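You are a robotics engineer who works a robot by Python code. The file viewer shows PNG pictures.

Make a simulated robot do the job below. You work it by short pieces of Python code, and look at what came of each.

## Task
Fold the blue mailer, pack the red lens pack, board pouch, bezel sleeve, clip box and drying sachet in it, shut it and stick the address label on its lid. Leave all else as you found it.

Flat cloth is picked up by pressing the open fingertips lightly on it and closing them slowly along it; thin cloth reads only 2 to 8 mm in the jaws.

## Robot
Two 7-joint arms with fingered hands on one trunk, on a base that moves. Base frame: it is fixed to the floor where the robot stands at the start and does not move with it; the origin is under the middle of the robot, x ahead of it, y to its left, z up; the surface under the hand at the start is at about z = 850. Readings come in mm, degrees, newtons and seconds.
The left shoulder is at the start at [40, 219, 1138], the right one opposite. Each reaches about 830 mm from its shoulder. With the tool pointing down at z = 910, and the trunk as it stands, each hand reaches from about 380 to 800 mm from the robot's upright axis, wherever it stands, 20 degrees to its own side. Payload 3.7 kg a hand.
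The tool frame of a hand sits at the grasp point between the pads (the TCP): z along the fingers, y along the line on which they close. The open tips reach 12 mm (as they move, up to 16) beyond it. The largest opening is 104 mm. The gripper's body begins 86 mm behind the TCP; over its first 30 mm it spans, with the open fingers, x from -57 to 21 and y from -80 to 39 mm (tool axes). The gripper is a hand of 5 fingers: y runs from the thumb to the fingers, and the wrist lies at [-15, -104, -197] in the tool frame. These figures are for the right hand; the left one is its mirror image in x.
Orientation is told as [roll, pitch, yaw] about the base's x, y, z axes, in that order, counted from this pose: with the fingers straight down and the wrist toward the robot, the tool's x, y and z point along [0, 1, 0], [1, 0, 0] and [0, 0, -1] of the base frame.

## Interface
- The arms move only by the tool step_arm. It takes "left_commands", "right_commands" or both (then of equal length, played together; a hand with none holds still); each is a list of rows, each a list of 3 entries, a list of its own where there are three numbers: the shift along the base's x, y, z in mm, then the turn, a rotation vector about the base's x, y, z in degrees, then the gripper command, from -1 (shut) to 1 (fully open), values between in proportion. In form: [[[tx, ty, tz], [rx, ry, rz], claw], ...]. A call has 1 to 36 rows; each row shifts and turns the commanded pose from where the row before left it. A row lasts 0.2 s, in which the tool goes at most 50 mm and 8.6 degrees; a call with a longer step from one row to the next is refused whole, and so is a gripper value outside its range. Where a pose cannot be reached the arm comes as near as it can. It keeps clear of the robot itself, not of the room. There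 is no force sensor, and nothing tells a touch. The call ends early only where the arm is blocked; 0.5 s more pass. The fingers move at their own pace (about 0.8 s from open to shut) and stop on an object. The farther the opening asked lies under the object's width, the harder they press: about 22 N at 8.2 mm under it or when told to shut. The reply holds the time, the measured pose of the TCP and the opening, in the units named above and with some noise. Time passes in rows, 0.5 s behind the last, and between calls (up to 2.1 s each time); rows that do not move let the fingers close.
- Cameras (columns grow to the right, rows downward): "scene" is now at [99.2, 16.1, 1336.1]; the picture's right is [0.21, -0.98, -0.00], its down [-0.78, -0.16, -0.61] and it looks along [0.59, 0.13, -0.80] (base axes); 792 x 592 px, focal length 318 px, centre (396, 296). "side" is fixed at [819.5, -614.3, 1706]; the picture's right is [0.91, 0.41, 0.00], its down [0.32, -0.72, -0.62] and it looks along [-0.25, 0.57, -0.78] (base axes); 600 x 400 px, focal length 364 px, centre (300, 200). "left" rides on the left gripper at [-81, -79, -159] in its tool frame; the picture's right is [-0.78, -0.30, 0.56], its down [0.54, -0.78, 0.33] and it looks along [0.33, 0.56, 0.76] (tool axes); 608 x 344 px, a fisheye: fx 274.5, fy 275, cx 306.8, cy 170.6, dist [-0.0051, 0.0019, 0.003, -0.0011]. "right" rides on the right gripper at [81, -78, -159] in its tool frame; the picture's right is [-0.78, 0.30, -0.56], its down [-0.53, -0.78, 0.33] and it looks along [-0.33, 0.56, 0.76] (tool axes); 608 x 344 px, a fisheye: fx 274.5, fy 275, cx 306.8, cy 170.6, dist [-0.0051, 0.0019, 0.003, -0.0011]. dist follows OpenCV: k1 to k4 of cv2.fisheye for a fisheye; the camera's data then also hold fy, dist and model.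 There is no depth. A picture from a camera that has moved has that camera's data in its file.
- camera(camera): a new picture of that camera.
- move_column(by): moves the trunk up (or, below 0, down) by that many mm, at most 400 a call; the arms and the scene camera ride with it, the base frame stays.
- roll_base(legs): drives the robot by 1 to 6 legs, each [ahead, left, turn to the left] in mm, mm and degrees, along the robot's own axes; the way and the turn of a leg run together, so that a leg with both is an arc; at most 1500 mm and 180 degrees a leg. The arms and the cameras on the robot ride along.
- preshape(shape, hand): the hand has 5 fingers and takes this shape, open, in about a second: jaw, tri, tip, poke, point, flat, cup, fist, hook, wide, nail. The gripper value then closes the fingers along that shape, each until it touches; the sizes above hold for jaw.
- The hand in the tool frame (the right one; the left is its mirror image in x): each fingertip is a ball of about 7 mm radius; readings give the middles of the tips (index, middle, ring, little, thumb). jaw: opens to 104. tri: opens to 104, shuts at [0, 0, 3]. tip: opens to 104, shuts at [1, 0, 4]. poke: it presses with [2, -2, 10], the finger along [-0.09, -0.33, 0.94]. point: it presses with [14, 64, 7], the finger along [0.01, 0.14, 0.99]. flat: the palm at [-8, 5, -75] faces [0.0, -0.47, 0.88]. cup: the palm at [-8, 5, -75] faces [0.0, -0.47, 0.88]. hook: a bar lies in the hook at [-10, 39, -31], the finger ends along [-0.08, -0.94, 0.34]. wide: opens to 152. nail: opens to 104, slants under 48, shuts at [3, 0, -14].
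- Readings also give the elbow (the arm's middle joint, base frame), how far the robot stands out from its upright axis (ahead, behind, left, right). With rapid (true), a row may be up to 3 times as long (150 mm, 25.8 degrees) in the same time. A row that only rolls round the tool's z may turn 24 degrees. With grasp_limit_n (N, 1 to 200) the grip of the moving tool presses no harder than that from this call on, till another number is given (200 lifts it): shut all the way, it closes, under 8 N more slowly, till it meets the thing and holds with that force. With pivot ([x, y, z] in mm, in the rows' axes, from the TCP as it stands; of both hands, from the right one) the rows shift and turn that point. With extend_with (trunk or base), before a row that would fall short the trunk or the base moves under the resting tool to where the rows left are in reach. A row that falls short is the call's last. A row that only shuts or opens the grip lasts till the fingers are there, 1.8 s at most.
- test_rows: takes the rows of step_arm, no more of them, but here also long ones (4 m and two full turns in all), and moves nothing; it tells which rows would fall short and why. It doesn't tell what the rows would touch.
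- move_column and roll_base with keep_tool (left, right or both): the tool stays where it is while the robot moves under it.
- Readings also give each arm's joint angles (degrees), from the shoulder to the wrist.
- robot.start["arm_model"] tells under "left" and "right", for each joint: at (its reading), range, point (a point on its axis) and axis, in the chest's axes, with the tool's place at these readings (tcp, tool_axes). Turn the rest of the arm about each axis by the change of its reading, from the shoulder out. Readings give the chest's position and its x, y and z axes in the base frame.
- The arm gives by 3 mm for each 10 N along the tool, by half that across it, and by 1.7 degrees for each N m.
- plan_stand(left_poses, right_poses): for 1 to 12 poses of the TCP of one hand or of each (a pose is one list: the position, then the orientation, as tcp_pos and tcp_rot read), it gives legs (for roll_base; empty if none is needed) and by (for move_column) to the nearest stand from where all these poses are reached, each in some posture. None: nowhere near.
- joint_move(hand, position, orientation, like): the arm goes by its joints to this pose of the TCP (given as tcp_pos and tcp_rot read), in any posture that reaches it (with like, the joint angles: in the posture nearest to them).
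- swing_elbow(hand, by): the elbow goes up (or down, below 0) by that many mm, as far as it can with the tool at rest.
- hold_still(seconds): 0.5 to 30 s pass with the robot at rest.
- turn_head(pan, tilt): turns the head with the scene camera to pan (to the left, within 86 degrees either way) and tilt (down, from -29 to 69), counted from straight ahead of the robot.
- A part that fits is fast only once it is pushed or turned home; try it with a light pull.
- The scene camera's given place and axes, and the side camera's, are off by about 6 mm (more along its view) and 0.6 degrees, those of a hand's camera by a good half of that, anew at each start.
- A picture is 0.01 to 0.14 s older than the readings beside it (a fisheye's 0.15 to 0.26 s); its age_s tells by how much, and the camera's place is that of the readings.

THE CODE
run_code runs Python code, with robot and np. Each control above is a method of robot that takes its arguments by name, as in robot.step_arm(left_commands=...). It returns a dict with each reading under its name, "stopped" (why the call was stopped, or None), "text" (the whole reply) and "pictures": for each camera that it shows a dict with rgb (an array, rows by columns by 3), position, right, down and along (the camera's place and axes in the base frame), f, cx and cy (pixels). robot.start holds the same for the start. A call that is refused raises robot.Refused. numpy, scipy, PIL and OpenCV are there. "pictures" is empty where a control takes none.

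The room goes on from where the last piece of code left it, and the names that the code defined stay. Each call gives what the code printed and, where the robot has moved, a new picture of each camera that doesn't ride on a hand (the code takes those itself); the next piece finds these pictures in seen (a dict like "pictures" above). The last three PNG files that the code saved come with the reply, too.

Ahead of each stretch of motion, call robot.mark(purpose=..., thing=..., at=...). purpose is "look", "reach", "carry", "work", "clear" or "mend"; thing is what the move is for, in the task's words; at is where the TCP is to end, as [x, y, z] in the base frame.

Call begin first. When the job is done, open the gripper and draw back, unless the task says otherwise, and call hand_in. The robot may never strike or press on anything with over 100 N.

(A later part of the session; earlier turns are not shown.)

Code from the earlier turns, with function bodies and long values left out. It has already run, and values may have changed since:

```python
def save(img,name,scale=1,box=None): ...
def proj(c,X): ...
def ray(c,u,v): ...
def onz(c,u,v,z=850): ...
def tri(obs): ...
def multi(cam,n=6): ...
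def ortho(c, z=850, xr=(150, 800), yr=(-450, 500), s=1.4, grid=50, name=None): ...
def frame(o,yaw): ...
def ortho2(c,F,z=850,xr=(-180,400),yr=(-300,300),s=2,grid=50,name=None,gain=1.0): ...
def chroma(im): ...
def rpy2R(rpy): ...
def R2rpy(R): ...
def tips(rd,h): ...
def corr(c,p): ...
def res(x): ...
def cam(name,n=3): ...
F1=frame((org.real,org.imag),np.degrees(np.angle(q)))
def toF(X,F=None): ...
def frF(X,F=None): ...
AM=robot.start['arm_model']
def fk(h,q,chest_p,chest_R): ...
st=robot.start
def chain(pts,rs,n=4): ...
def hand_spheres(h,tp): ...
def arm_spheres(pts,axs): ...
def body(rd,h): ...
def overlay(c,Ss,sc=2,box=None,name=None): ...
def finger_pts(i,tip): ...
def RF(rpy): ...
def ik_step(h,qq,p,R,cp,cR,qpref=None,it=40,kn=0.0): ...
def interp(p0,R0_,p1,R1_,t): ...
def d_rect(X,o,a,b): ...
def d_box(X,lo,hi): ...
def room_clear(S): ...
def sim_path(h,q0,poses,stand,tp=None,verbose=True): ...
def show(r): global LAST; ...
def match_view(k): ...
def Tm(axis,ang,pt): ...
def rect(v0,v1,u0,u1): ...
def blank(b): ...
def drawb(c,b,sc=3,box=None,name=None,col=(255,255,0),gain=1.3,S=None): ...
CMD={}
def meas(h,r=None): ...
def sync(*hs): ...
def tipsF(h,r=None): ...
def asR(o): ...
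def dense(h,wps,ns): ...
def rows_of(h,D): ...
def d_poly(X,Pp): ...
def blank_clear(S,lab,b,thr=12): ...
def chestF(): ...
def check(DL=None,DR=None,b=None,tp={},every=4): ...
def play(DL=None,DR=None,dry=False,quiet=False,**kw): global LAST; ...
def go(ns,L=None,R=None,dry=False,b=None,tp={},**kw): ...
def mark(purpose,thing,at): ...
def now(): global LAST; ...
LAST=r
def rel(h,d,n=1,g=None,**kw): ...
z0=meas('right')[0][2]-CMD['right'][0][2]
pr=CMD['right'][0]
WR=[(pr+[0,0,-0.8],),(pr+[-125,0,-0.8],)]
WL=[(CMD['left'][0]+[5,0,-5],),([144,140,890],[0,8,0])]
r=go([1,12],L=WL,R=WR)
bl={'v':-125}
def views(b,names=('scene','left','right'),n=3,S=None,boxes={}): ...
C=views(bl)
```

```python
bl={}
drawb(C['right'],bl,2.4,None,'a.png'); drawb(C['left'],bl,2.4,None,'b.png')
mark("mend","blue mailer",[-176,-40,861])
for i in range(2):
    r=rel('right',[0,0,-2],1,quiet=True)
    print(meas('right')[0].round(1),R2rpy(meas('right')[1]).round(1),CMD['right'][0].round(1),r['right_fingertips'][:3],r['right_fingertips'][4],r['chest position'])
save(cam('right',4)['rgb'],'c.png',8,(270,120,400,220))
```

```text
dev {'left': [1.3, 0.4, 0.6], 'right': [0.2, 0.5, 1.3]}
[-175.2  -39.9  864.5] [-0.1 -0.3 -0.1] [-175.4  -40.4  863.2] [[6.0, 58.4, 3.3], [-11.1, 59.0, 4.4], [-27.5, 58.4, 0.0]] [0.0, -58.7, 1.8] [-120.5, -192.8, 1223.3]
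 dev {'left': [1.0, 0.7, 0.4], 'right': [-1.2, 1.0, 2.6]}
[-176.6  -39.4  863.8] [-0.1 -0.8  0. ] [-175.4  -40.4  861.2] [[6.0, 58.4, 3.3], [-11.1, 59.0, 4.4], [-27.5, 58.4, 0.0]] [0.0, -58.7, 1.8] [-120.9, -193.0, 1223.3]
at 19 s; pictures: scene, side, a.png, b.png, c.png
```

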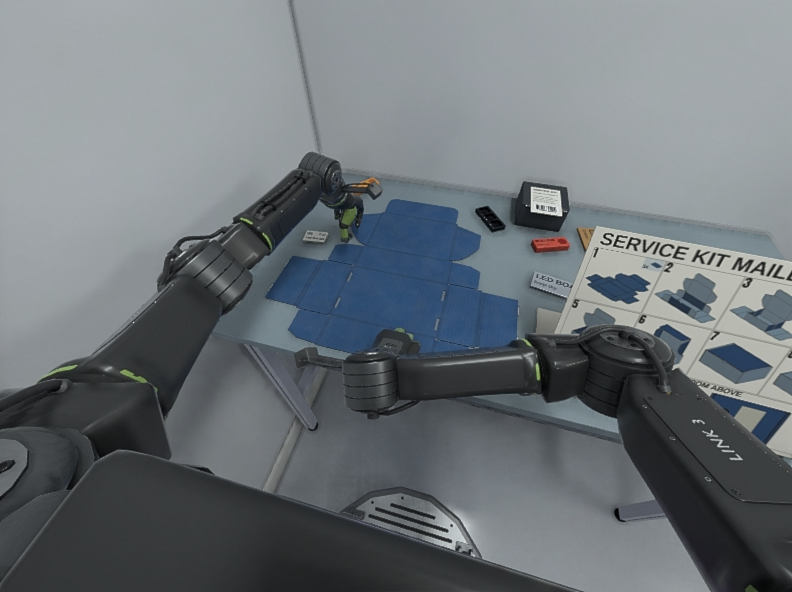

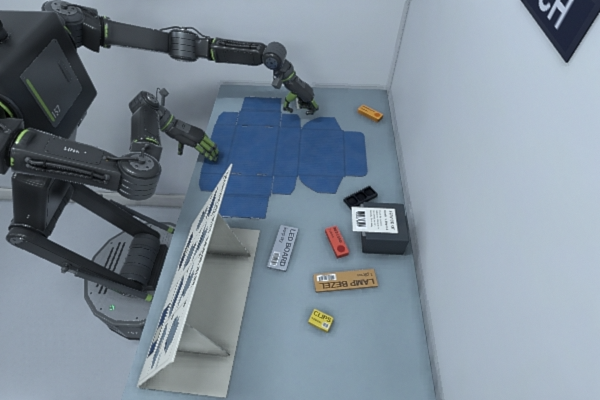

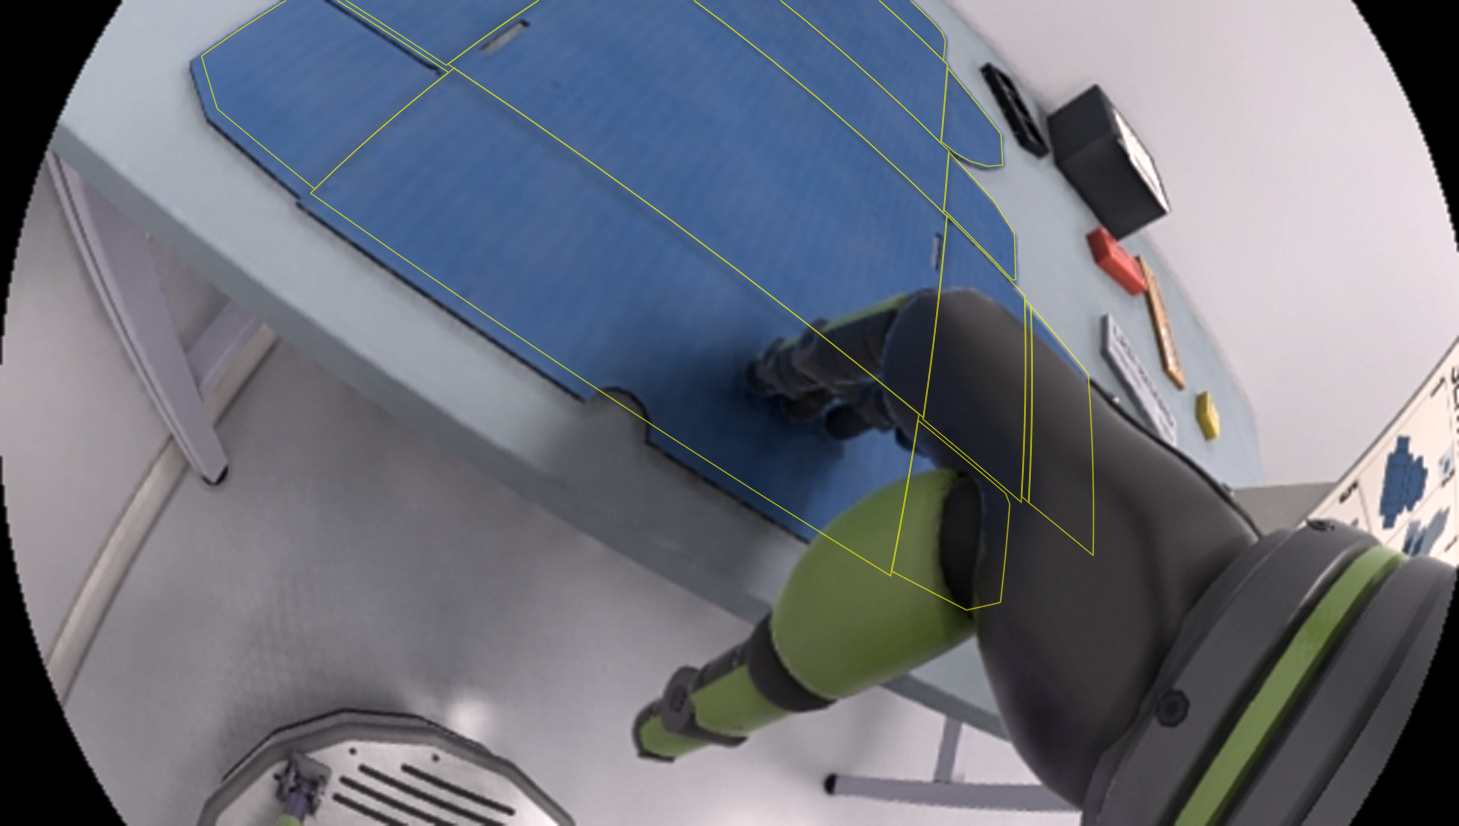

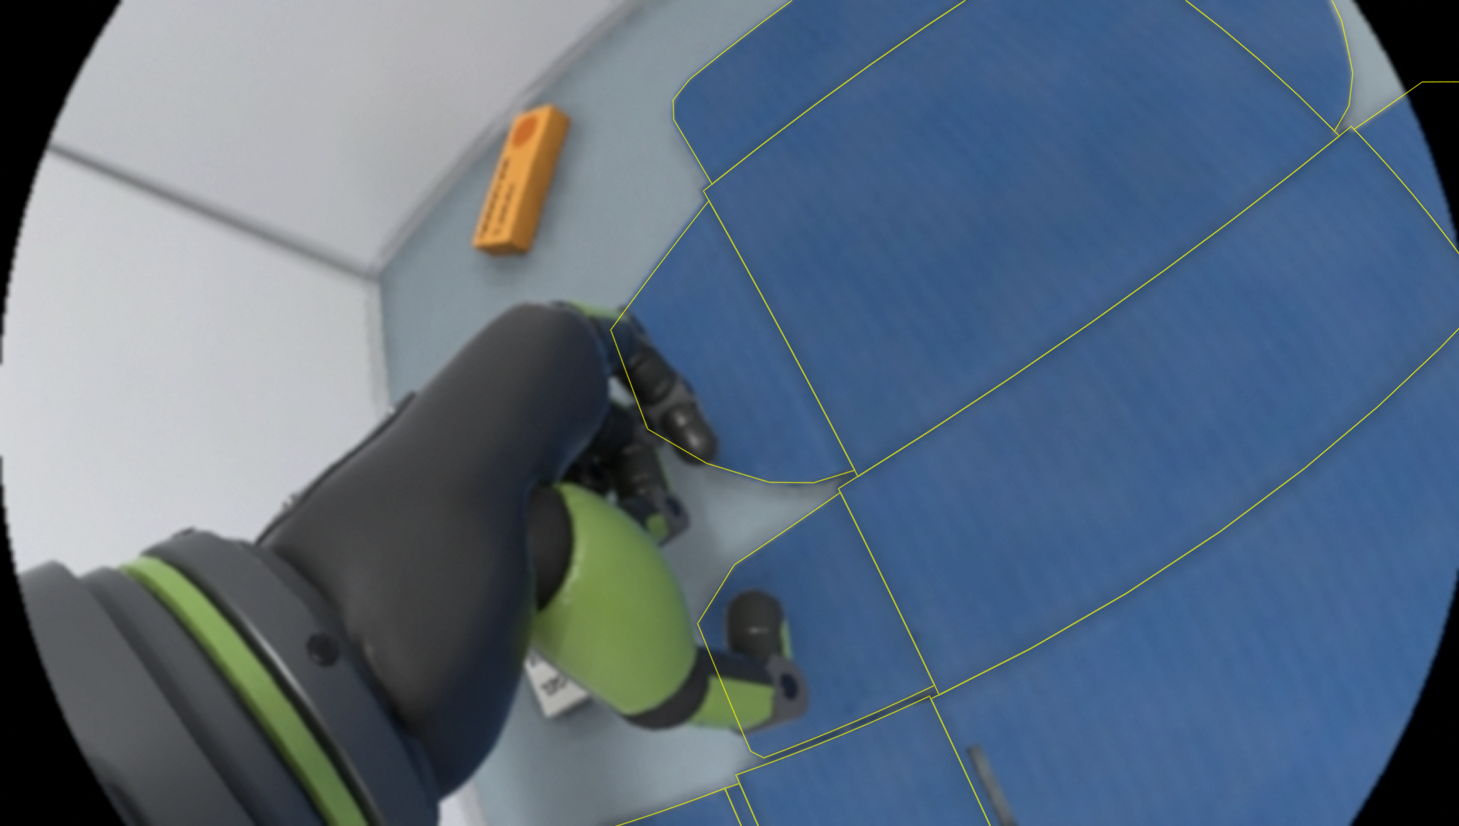

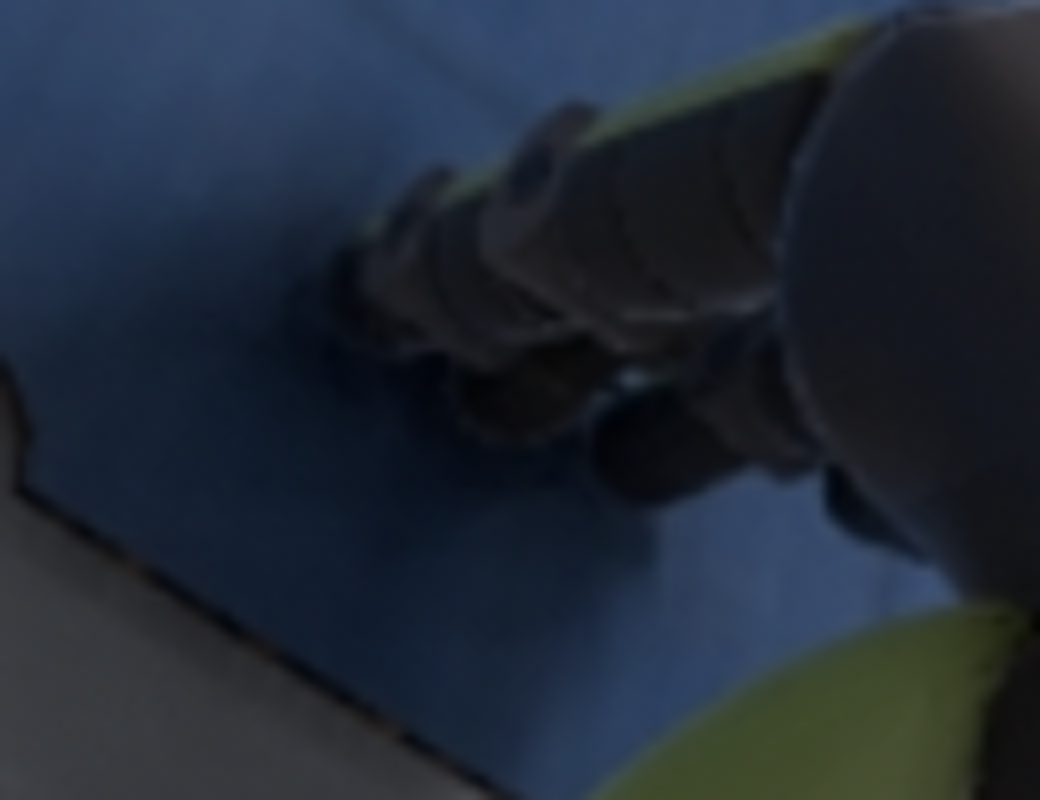

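```python
ZT=852.
mark("mend","blue mailer",[-49,-40,860])
r=go([2,4,3],R=[([-165,-40,878],),([-55,-40,878],),([-49,-40,860],)])
mark("work","blue mailer",[-174,-40,860])
r=go([4],R=[([-79,-40,860],)])
c=cam('right',2); drawb(c,{'v':-30},2.4,None,'a.png');
```

```text
t=20.9 stopped=None
 left: F [144.4 140.  890.8] rpy [0.1 8.  0.1] open 41.9 nail elb [-225.  195. 1102.] q [ 63  26 -49  46  48 -64  12]
 right: F [-49.7 -38.5 863.5] rpy [-0.1 -0.8  0. ] open 103.3 jaw elb [-188. -343. 1117.] q [  71   -1  -98   83 -147   81  -86]
 robot F [-528. -154.] hd 0.5 chest z 1223.4
 right joints allow a turn about the tool's z of: [50.0, -60.0]
 dev {'left': [0.4, -0.0, 0.8], 'right': [-0.7, 1.5, 3.5]}
t=22.2 stopped=None
 left: F [145.9 139.7 890.4] rpy [0.1 8.1 0.1] open 41.9 nail elb [-225.  195. 1102.] q [ 63  26 -49  47  48 -64  12]
 right: F [-78.  -37.8 862.6] rpy [-0.1 -1.   0. ] open 103.9 jaw elb [-189. -345. 1109.] q [  70   -1  -99   89 -149   86  -82]
 robot F [-528. -154.] hd 0.5 chest z 1221.3
 right joints allow a turn about the tool's z of: [60.0, -70.0]
 dev {'left': [1.9, -0.3, 0.4], 'right': [1.0, 2.2, 2.6]}
at 22 s; pictures: scene, side, a.png
```

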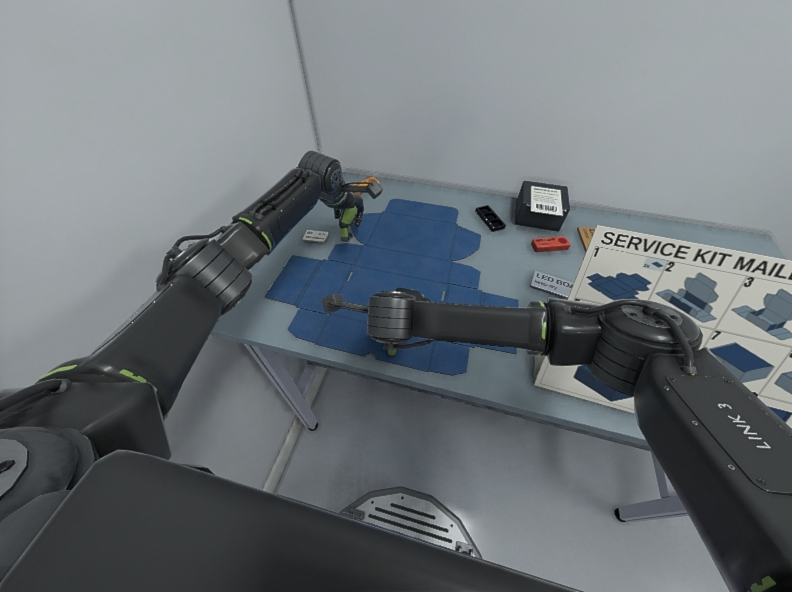

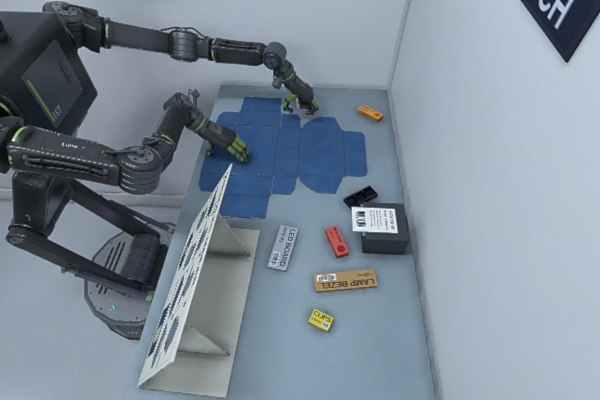

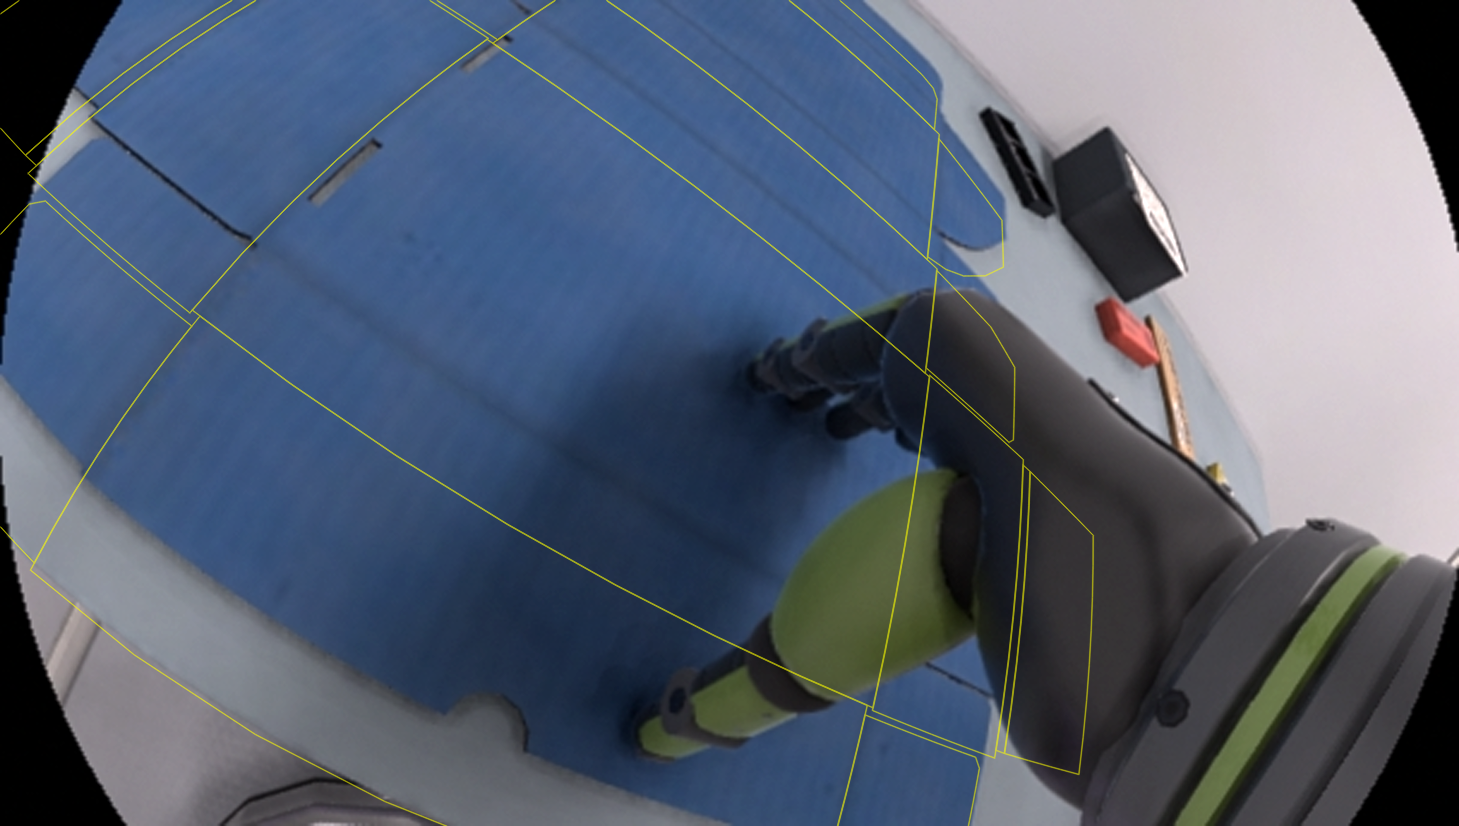

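```python
def tcp_for(tipF,rpy,tip_tool): return np.array(tipF,float)-asR(rpy)@np.array(tip_tool,float)
TH=[-1.2,-29.1,-15.0]; IX=[-0.7,27.7,-14.5]
rp=[0,-12,0]
WL=[([40,115,950],[0,0,0]),(tcp_for([-150,85,900],rp,TH),rp),(tcp_for([-171,85,872],rp,TH),rp)]
WR=[([-65,-48,885],None,0.6),([22,-78,888],None,0.0),([26,-80,876],None,0.0)]
go([5,7,3],L=WL,R=WR,dry=True)
# elbow policy: gradient along the null direction for the postures seen so far
cp,cR=chestF()
for h,qs in (('left',[[59,46,-45,91,53,-85,30],[63,26,-49,46,48,-64,12]]),('right',[[75,-1,-100,86,-142,82,-84],[63,-2,-100,104,-154,100,-74],[71,-1,-98,83,-147,81,-86]])):
    for qq in qs:
        pp,RR,pts,axs=fk(h,qq,cp,cR); J=np.vstack([np.cross(axs,pp-pts).T/300,axs.T]); n=np.linalg.svd(J)[2][-1]; n*=np.sign(n[0])
        rg=np.array(AM[h]['range']); print(h,n.round(2),'start',round(n@(np.array(qq)-st[h+'_joint angles']),1),'mid',round(n@((np.array(qq)-rg.mean(1))/((rg[:,1]-rg[:,0])/200)**2),1))
DL=dense('left',WL,[5,7,3]); qq=LAST['left_joint angles']
for p,R,g in DL:
    qq,_,_=ik_step('left',qq,p,R,cp,cR); 
print(fk('left',qq,cp,cR)[2][[1,3,5]].round())
```

```text
check {'rtable': (3, 0), 'lLwall': (-31, 13), 'hands': (-10, 7), 'ltable': (12, 14)} {'left': [13, 63, -50, 133, 1, -65, 72], 'right': [71, 3, -92, 74, -144, 73, -100]}
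 max step {'left_commands': (29, np.float64(1.7)), 'right_commands': (18, np.float64(0.0))}
 test: ['every row is in reach']
left [ 0.39  0.27 -0.69 -0.    0.36  0.33  0.25] start 5.1 mid -1.4
left [ 0.22  0.17 -0.74 -0.    0.54  0.21  0.21] start 2.4 mid 10.3
right [ 0.47 -0.08 -0.54  0.    0.46 -0.32  0.41] start 35.9 mid -15.4
right [ 0.51 -0.09 -0.43  0.    0.48 -0.24  0.51] start 19.3 mid -27.0
right [ 0.46 -0.06 -0.56  0.    0.46 -0.27  0.43] start 29.2 mid -17.4
[[-488.   70. 1221.]
 [-443.  345. 1068.]
 [-283.  101. 1035.]]
at 22 s; pictures: scene, side
```

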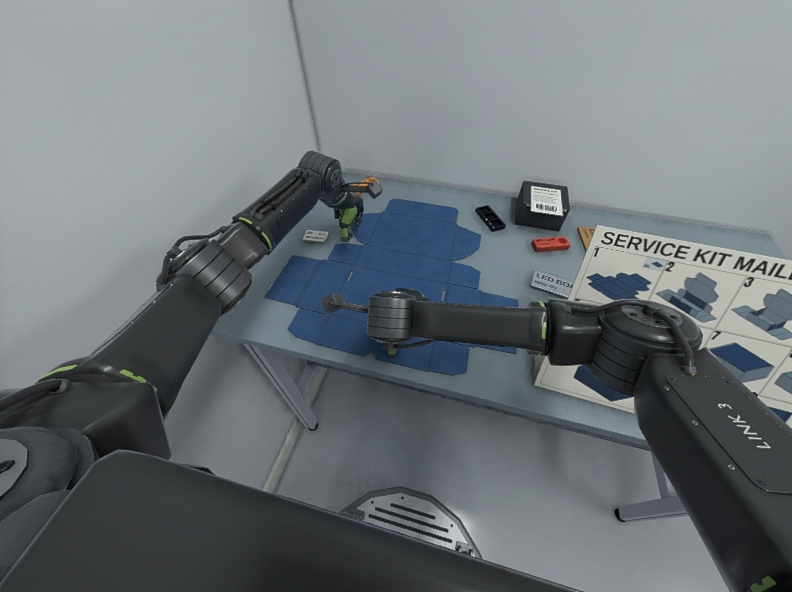

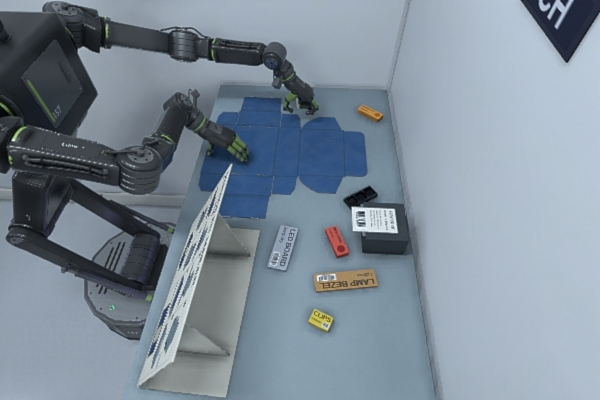

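```python
mark("reach","blue mailer front wall",[26,-80,876])
r=go([2,5],R=[([-70,-36,885],None,0.7),([16,-10,892],None,0.0)],L=[([130,142,905],),([20,160,940],[0,-3,0])])
def roll(legs,**kw):
    global LAST
    before={h:meas(h) for h in CMD}
    r=robot.roll_base(legs=legs,**kw); LAST=r; show(r)
    if r['stopped']: print(r['text'])
    for h in CMD:
        if kw.get('keep_tool') not in (h,'both'): sync(h)
    return r
r=roll([[10,-72,0]])
print(r['right_fingertips'])
WL=[(tcp_for([-145,85,900],rp,TH),rp),(tcp_for([-171,85,872],rp,TH),rp)]
WR=[([26,-80,880],[0,0,0]),([26,-80,874],[0,0,0])]
go([7,3],L=WL,R=WR,dry=True)
```

```text
t=24.1 stopped=None
 left: F [ 20.1 159.8 939.7] rpy [ 0.  -2.9  0.4] open 41.9 nail elb [-348.  314. 1092.] q [ 43  54 -43 101  42 -67  37]
 right: F [ 13.8  -8.8 891. ] rpy [-0.3 -0.1  0. ] open 49.8 jaw elb [-190. -299. 1136.] q [  73   -9  -94   63 -142   74  -98]
 robot F [-528. -154.] hd 0.5 chest z 1225.5
 left joints allow a turn about the tool's z of: [130.0, -170.0]
 right joints allow a turn about the tool's z of: [30.0, -50.0]
 dev {'left': [0.1, -0.2, -0.3], 'right': [-2.2, 1.2, -1.0]}
t=25.7 stopped=None
 left: F [ 33.3  85.2 940.2] rpy [ 0.2 -2.6  0.3] open 41.9 nail elb [-333.  244. 1093.] q [ 43  54 -43 101  43 -67  37]
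 right: F [ 26.4 -82.1 892.2] rpy [-0.  -0.2  0. ] open 51.3 jaw elb [-179. -370. 1137.] q [  73   -9  -94   63 -142   74  -98]
 robot F [-520. -222.] hd 0.1 chest z 1226.9
[[6.6, 32.9, 4.7], [-10.8, 32.4, 3.6], [-27.3, 33.6, -0.2], [-41.6, 35.5, -11.6], [0.1, -34.0, 3.6]]
 check {'rtable': (9, 9), 'hands': (-6, 0), 'lLwall': (12, 7), 'ltable': (12, 9)} {'left': [1, 77, -41, 130, 0, -48, 80], 'right': [72, -10, -95, 60, -143, 72, -98]}
 max step {'left_commands': (29, np.float64(1.3)), 'right_commands': (2, np.float64(0.0))}
 test: ['every row is in reach']
at 26 s; pictures: scene, side
```

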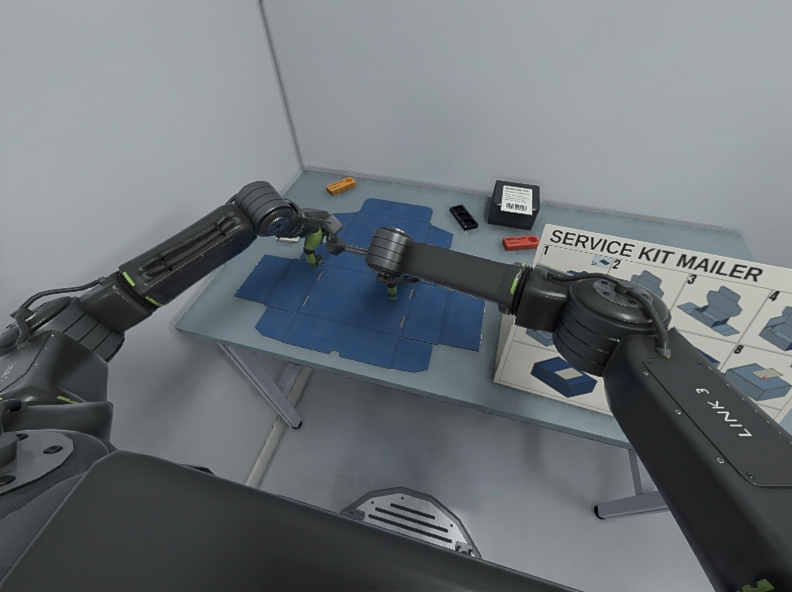

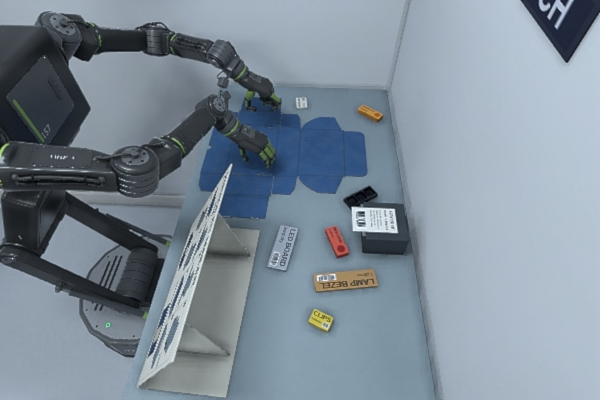

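```python
r=robot.swing_elbow(hand='left',by=-70); show(r)
WL=[([-40,97,940],[0,-6,0]),(tcp_for([-160,85,890],rp,TH),rp),(tcp_for([-171,85,872],rp,TH),rp)]
WR=[([26,-80,878],[0,0,0]),([26,-80,872],[0,0,0]),([26,-80,862],[0,0,0])]
go([4,5,3],L=WL,R=WR,dry=True)
```

```text
t=26.8 stopped=None
 left: F [ 32.2  87.3 939.7] rpy [-0.1 -2.6  0.4] open 41.9 nail elb [-339.  199. 1028.] q [ 31  40 -20 101  34 -78  23]
 right: F [ 25.2 -80.  890.7] rpy [-0.1 -0.2  0. ] open 51.3 jaw elb [-179. -370. 1137.] q [  73   -9  -94   63 -142   74  -98]
 robot F [-520. -222.] hd 0.1 chest z 1225.8
 check {'rtable': (-2, 11), 'hands': (-4, 0), 'ltable': (12, 11)} {'left': [-23, 47, -1, 131, 16, -54, 36], 'right': [71, -10, -95, 59, -143, 70, -97]}
 max step {'left_commands': (26, np.float64(1.2)), 'right_commands': (5, np.float64(0.1))}
 test: ['every row is in reach']
at 27 s; pictures: scene, side
```

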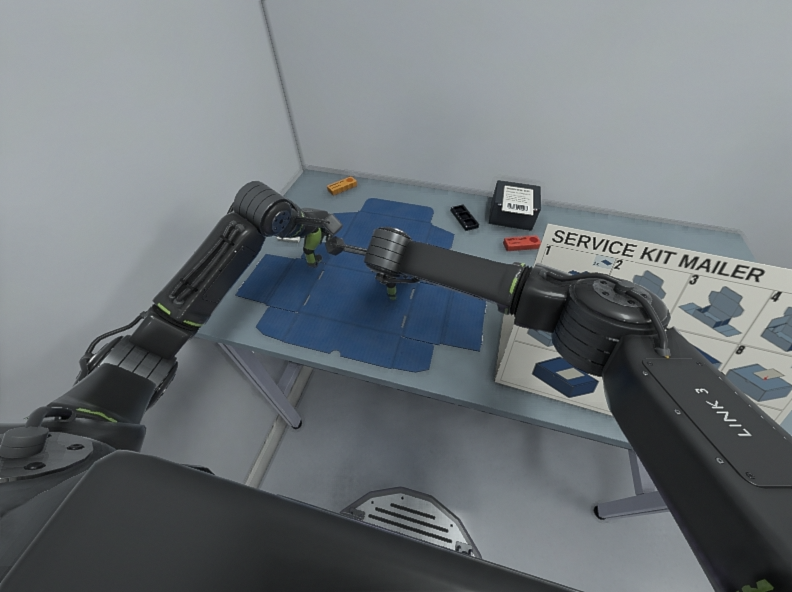

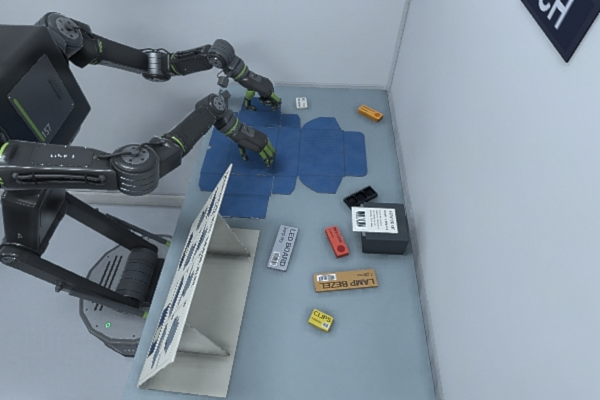

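```python
mark("reach","blue mailer front wall",WL[-1][0])
r=go([4,5,3],L=WL,R=WR)
print(tipsF('left').round(1)); print(r['left_fingertips'])
C=views(bl,('left','right'))
uv=proj(C['right'],frF(tipsF('left')[4])); print(uv)
cs=cam('side',6); uv=proj(cs,frF(tipsF('left')[4])); save(cs['rgb'],'c.png',12,(int(uv[0])-40,int(uv[1])-45,int(uv[0])+50,int(uv[1])+25))
```

```text
t=29.7 stopped=None
 left: F [-139.8   88.2  863.5] rpy [ -0.2 -11.6   0. ] open 41.9 nail elb [-552.  222. 1014.] q [-23  45   1 131  17 -54  33]
 right: F [ 26.4 -78.8 864.5] rpy [-0.1 -0.3  0. ] open 51.8 jaw elb [-185. -361. 1124.] q [  71  -11  -95   59 -143   70  -97]
 robot F [-520. -222.] hd 0.1 chest z 1226.5
 left joints allow a turn about the tool's z of: [40.0, -110.0]
 right joints allow a turn about the tool's z of: [20.0, -50.0]
 dev {'left': [-0.4, 2.0, 0.1], 'right': [0.4, 1.2, 2.5]}
[[-115.6   87.6  883.3]
 [-153.9   98.1  908.8]
 [-157.8  113.2  915.7]
 [-160.2  124.6  922.6]
 [-171.3   87.1  872.3]]
[[-0.7, 27.7, -14.5], [9.7, -4.7, -47.2], [24.8, -7.1, -54.8], [36.1, -8.1, -62.1], [-1.2, -29.1, -15.0]]
[-57.36966751 365.74296242]
at 30 s; pictures: scene, side, a.png, b.png, c.png
```

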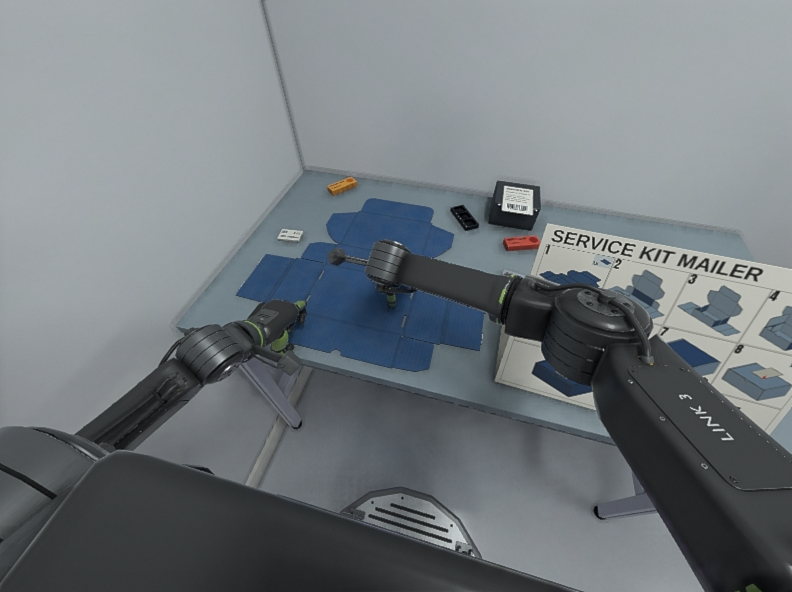

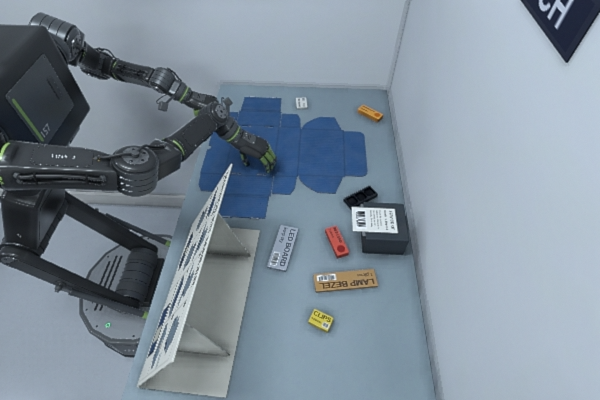

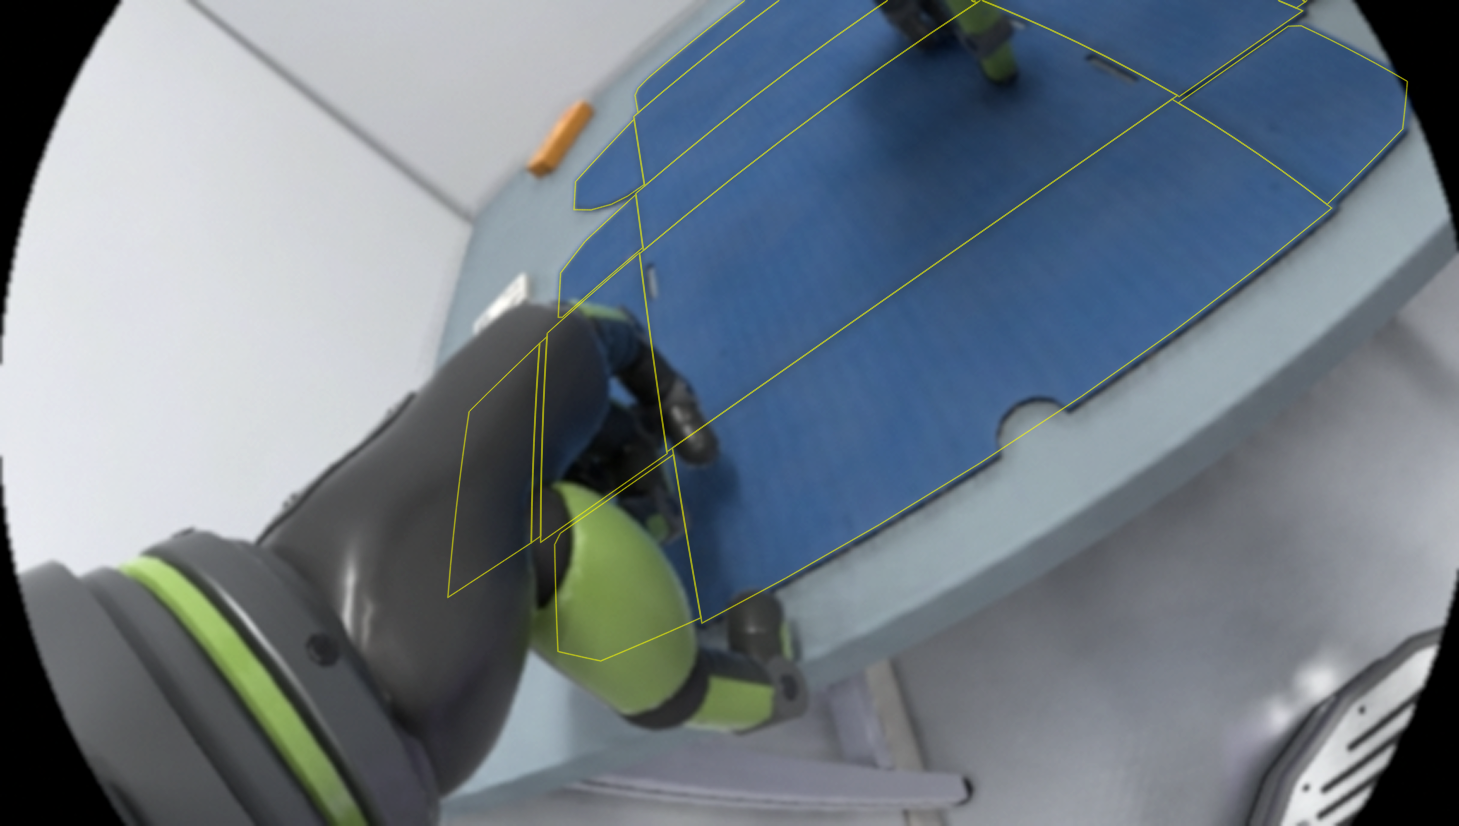

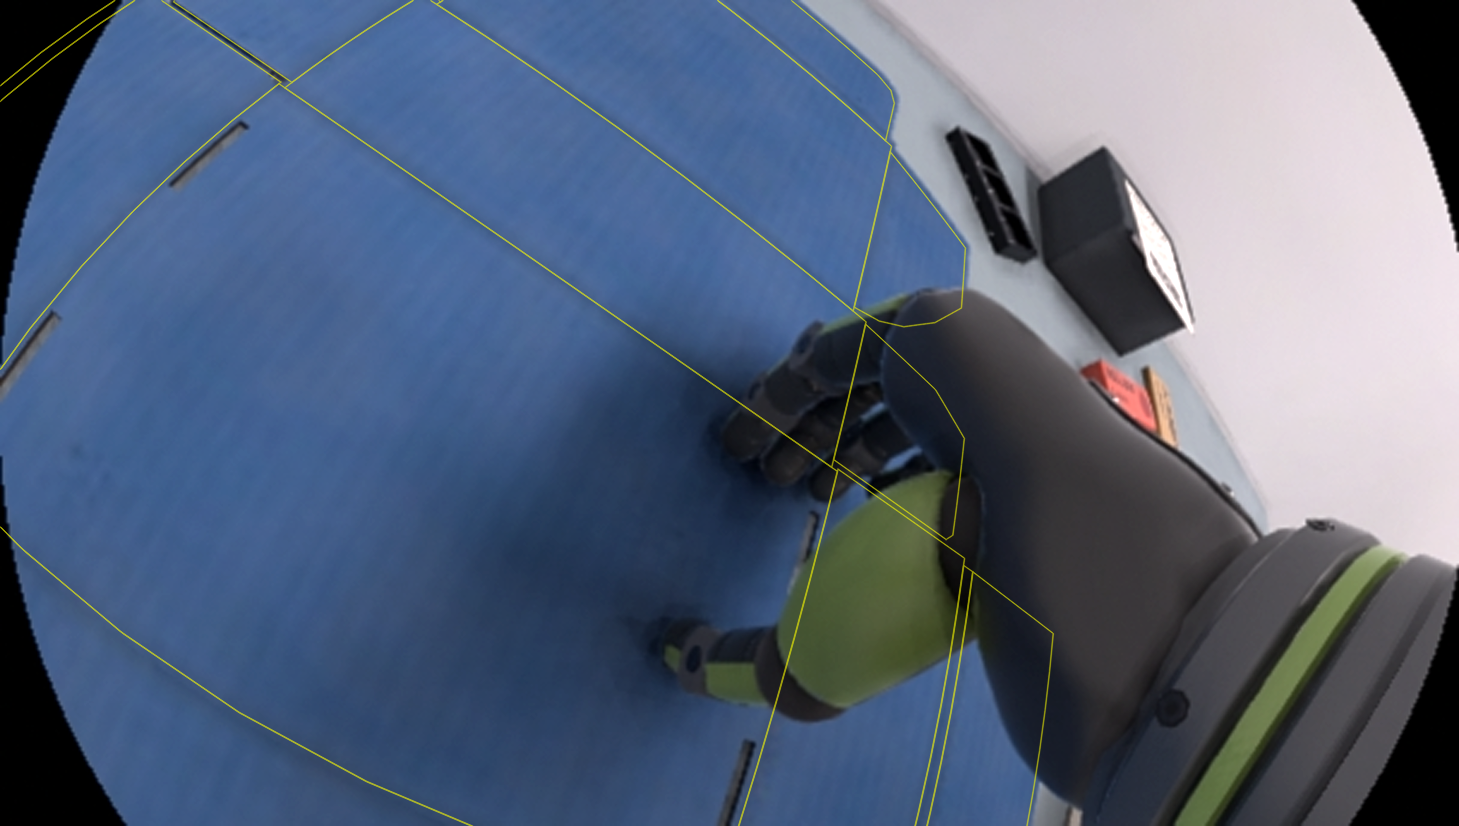

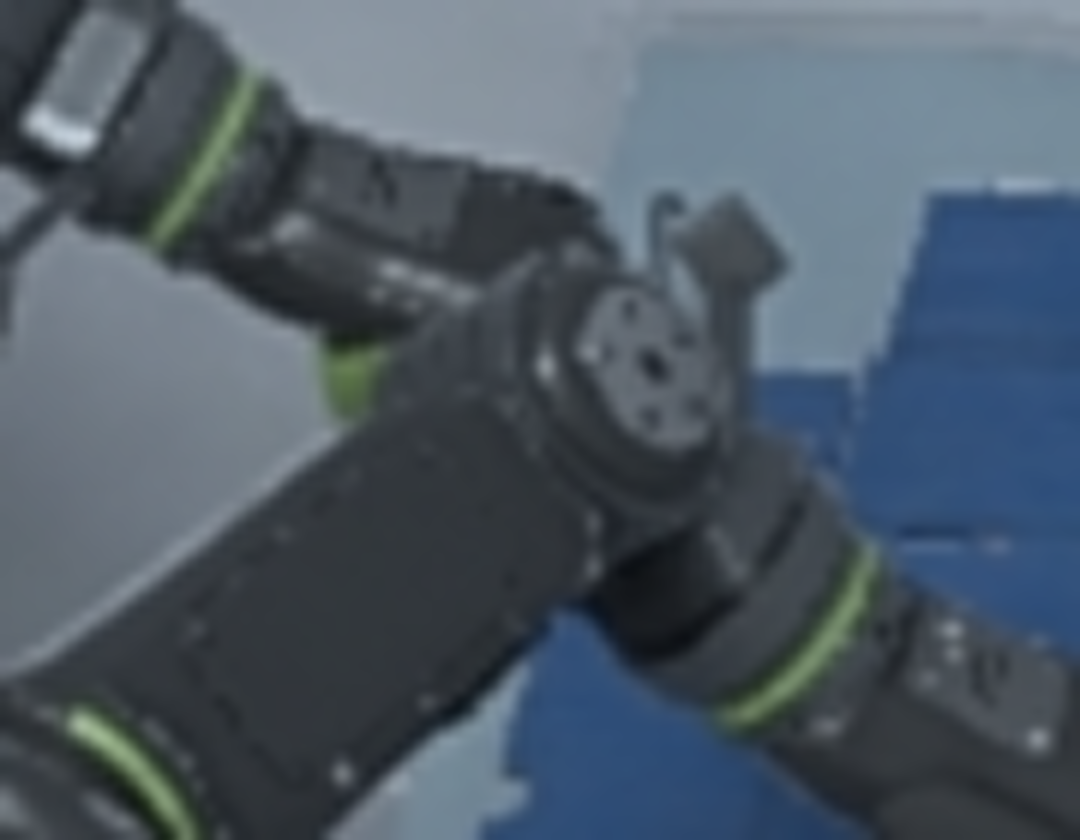

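```python
def tool_ray(h,c,u,v,x):
    p,R=meas(h); d=R.T@(F1[1].T@ray(c,u,v)); o=R.T@(toF(c['position'])-p); return o+d*(x-o[0])/d[0]
print('IP',tool_ray('left',C['left'],790/2.4,685/2.4,-10).round(1),'tip',tool_ray('left',C['left'],757/2.4,618/2.4,-1.2).round(1),'idx DIP',tool_ray('left',C['left'],670/2.4,385/2.4,-8).round(1))
r=rel('left',[2,0,-8],2,quiet=True); print(tipsF('left')[4].round(1),R2rpy(meas('left')[1]).round(1),r['left_fingertips'][4])
for i in range(5):
    r=rel('left',[0,0,-2],1,quiet=True); dv=meas('left')[0][2]-CMD['left'][0][2]
    print(tipsF('left')[4].round(1),R2rpy(meas('left')[1]).round(1),r['left_fingertips'][4])
    if dv>2.0 or r['left_fingertips'][4][2]<-16: break
save(cam('left',4)['rgb'],'a.png',10,(270,210,380,320))
```

```text
IP [-10.  -52.5 -23.1] tip [ -1.2 -29.3 -11.4] idx DIP [ -8.   41.1 -28.6]
 dev {'left': [-0.6, 3.5, 0.1], 'right': [-0.5, 2.7, 2.1]}
[-169.6   88.5  864.2] [  0.  -11.8   0. ] [-1.2, -29.1, -15.0]
 dev {'left': [-1.5, 2.3, 0.7], 'right': [-0.4, 2.6, 1.9]}
[-170.5   87.3  862.9] [ -0.  -11.7   0. ] [-1.2, -29.1, -15.0]
 dev {'left': [-2.1, 1.9, 0.6], 'right': [-0.6, 2.8, 2.3]}
[-171.1   86.9  860.8] [ -0.  -11.7   0. ] [-1.2, -29.1, -15.0]
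 dev {'left': [-1.0, 1.6, 0.5], 'right': [-0.8, 2.8, 2.3]}
[-169.9   86.6  858.7] [ -0.  -11.7   0. ] [-1.2, -29.1, -15.0]
 dev {'left': [-2.6, 1.6, 1.3], 'right': [0.5, 1.6, 3.3]}
[-171.5   86.6  857.5] [ -0.  -11.7   0. ] [-1.2, -29.1, -15.0]
 dev {'left': [-2.9, 1.6, 3.1], 'right': [0.5, 1.5, 3.3]}
[-171.    86.8  857.3] [ -0.  -11.7   0. ] [-1.0, -28.3, -14.8]
at 33 s; pictures: scene, side, a.png
```

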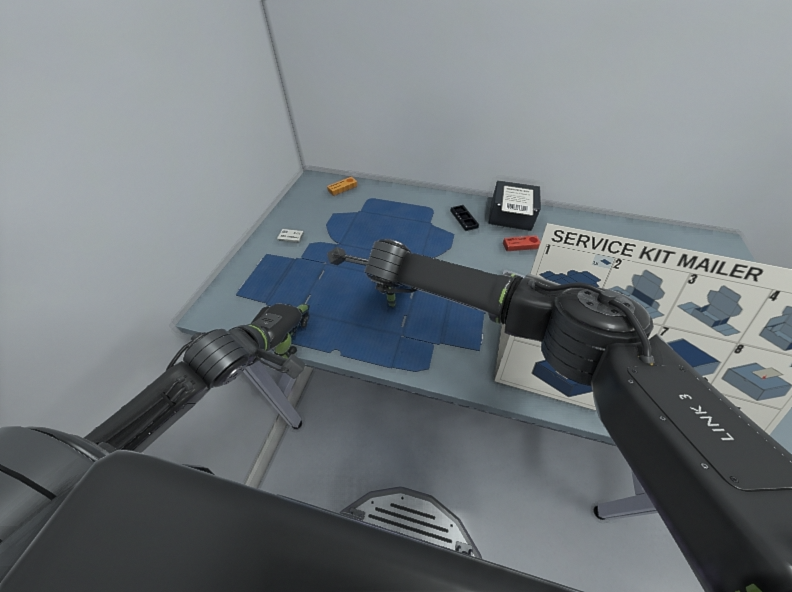

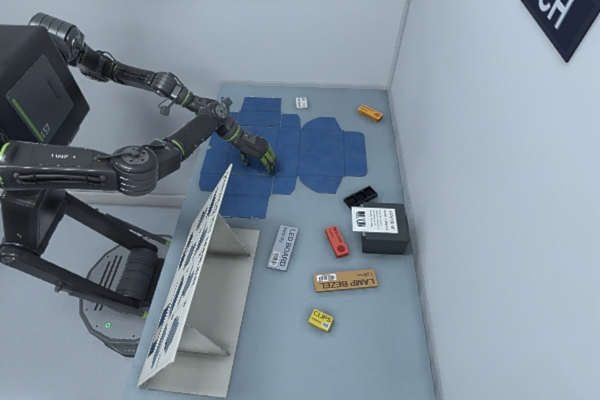

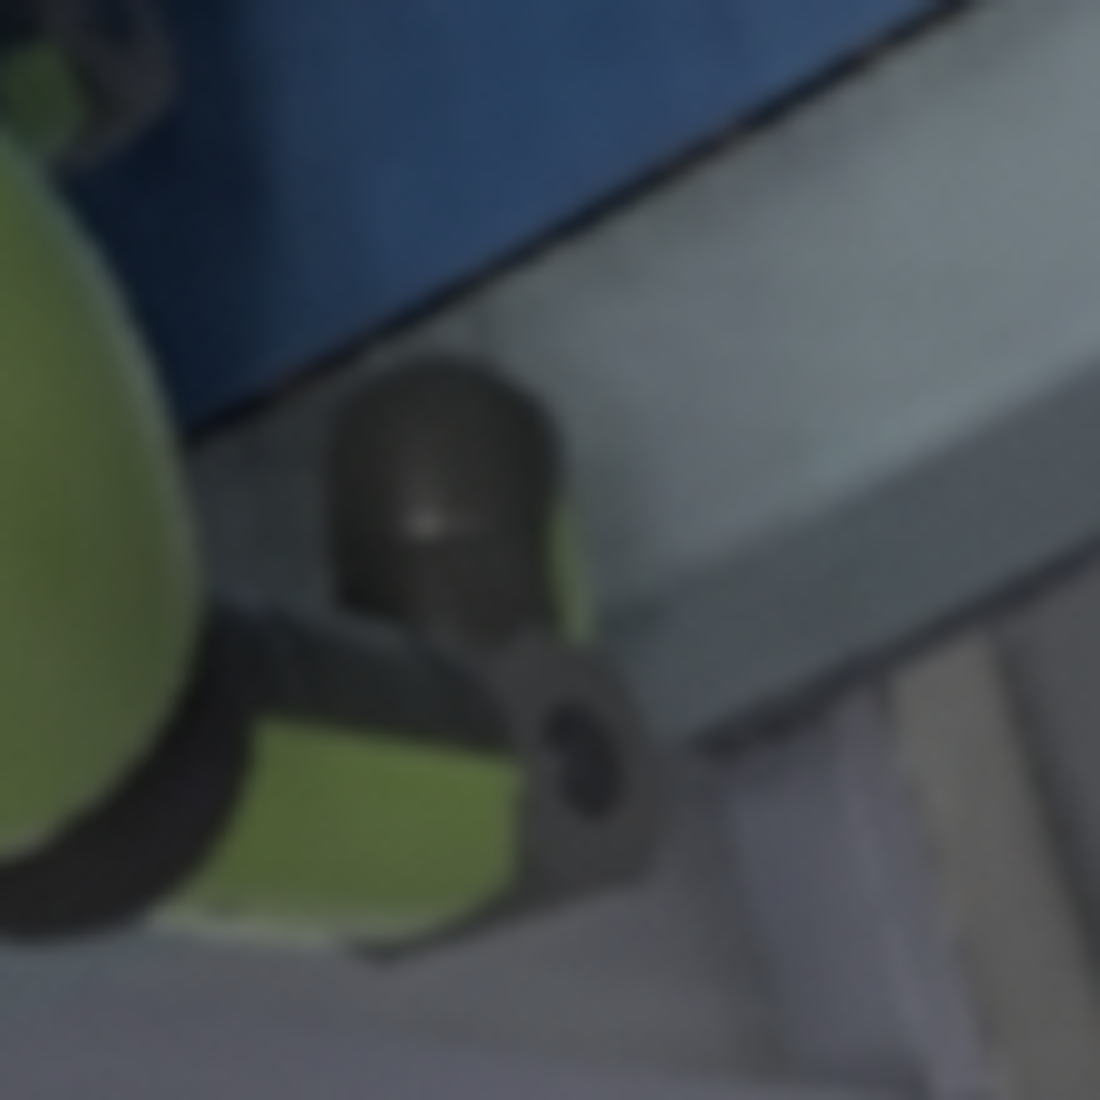

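```python
ZT=851.
def tipcmd(h,tt): return CMD[h][0]+CMD[h][1]@np.array(tt)
t0=tipcmd('left',TH); print(t0)
mark("work","blue mailer front wall",tcp_for([-150,85,856],rp,TH))
rp5=[0,-5,0]
r=go([2,7],L=[(tcp_for([-167,85,855.6],rp5,TH),rp5),(tcp_for([-153,85,855.6],rp5,TH),rp5)])
print(tipsF('left')[[0,4]].round(1),r['left_fingertips'][4])
c=cam('left',4); save(c['rgb'],'a.png',8,(250,170,400,320)); drawb(c,bl,2.4,None,'b.png');
```

```text
[-169.   85.  854.]
t=35.5 stopped=None
 left: F [-124.4   88.6  846.3] rpy [-0.2 -5.  -0.1] open 42.5 nail elb [-512.  225. 1009.] q [-13  46  -5 124  23 -61  31]
 right: F [ 26.4 -78.4 864.9] rpy [ 0.1 -0.1  0. ] open 51.9 jaw elb [-185. -361. 1124.] q [  71  -11  -95   58 -143   70  -98]
 robot F [-520. -222.] hd 0.1 chest z 1225.4
 left joints allow a turn about the tool's z of: [220.0, -110.0]
 dev {'left': [-1.7, 2.4, 3.1], 'right': [0.4, 1.6, 2.9]}
[[ -98.1   87.9  863.2]
 [-154.3   87.1  858.5]] [-1.6, -28.7, -14.8]
at 35 s; pictures: scene, side, a.png, b.png
```

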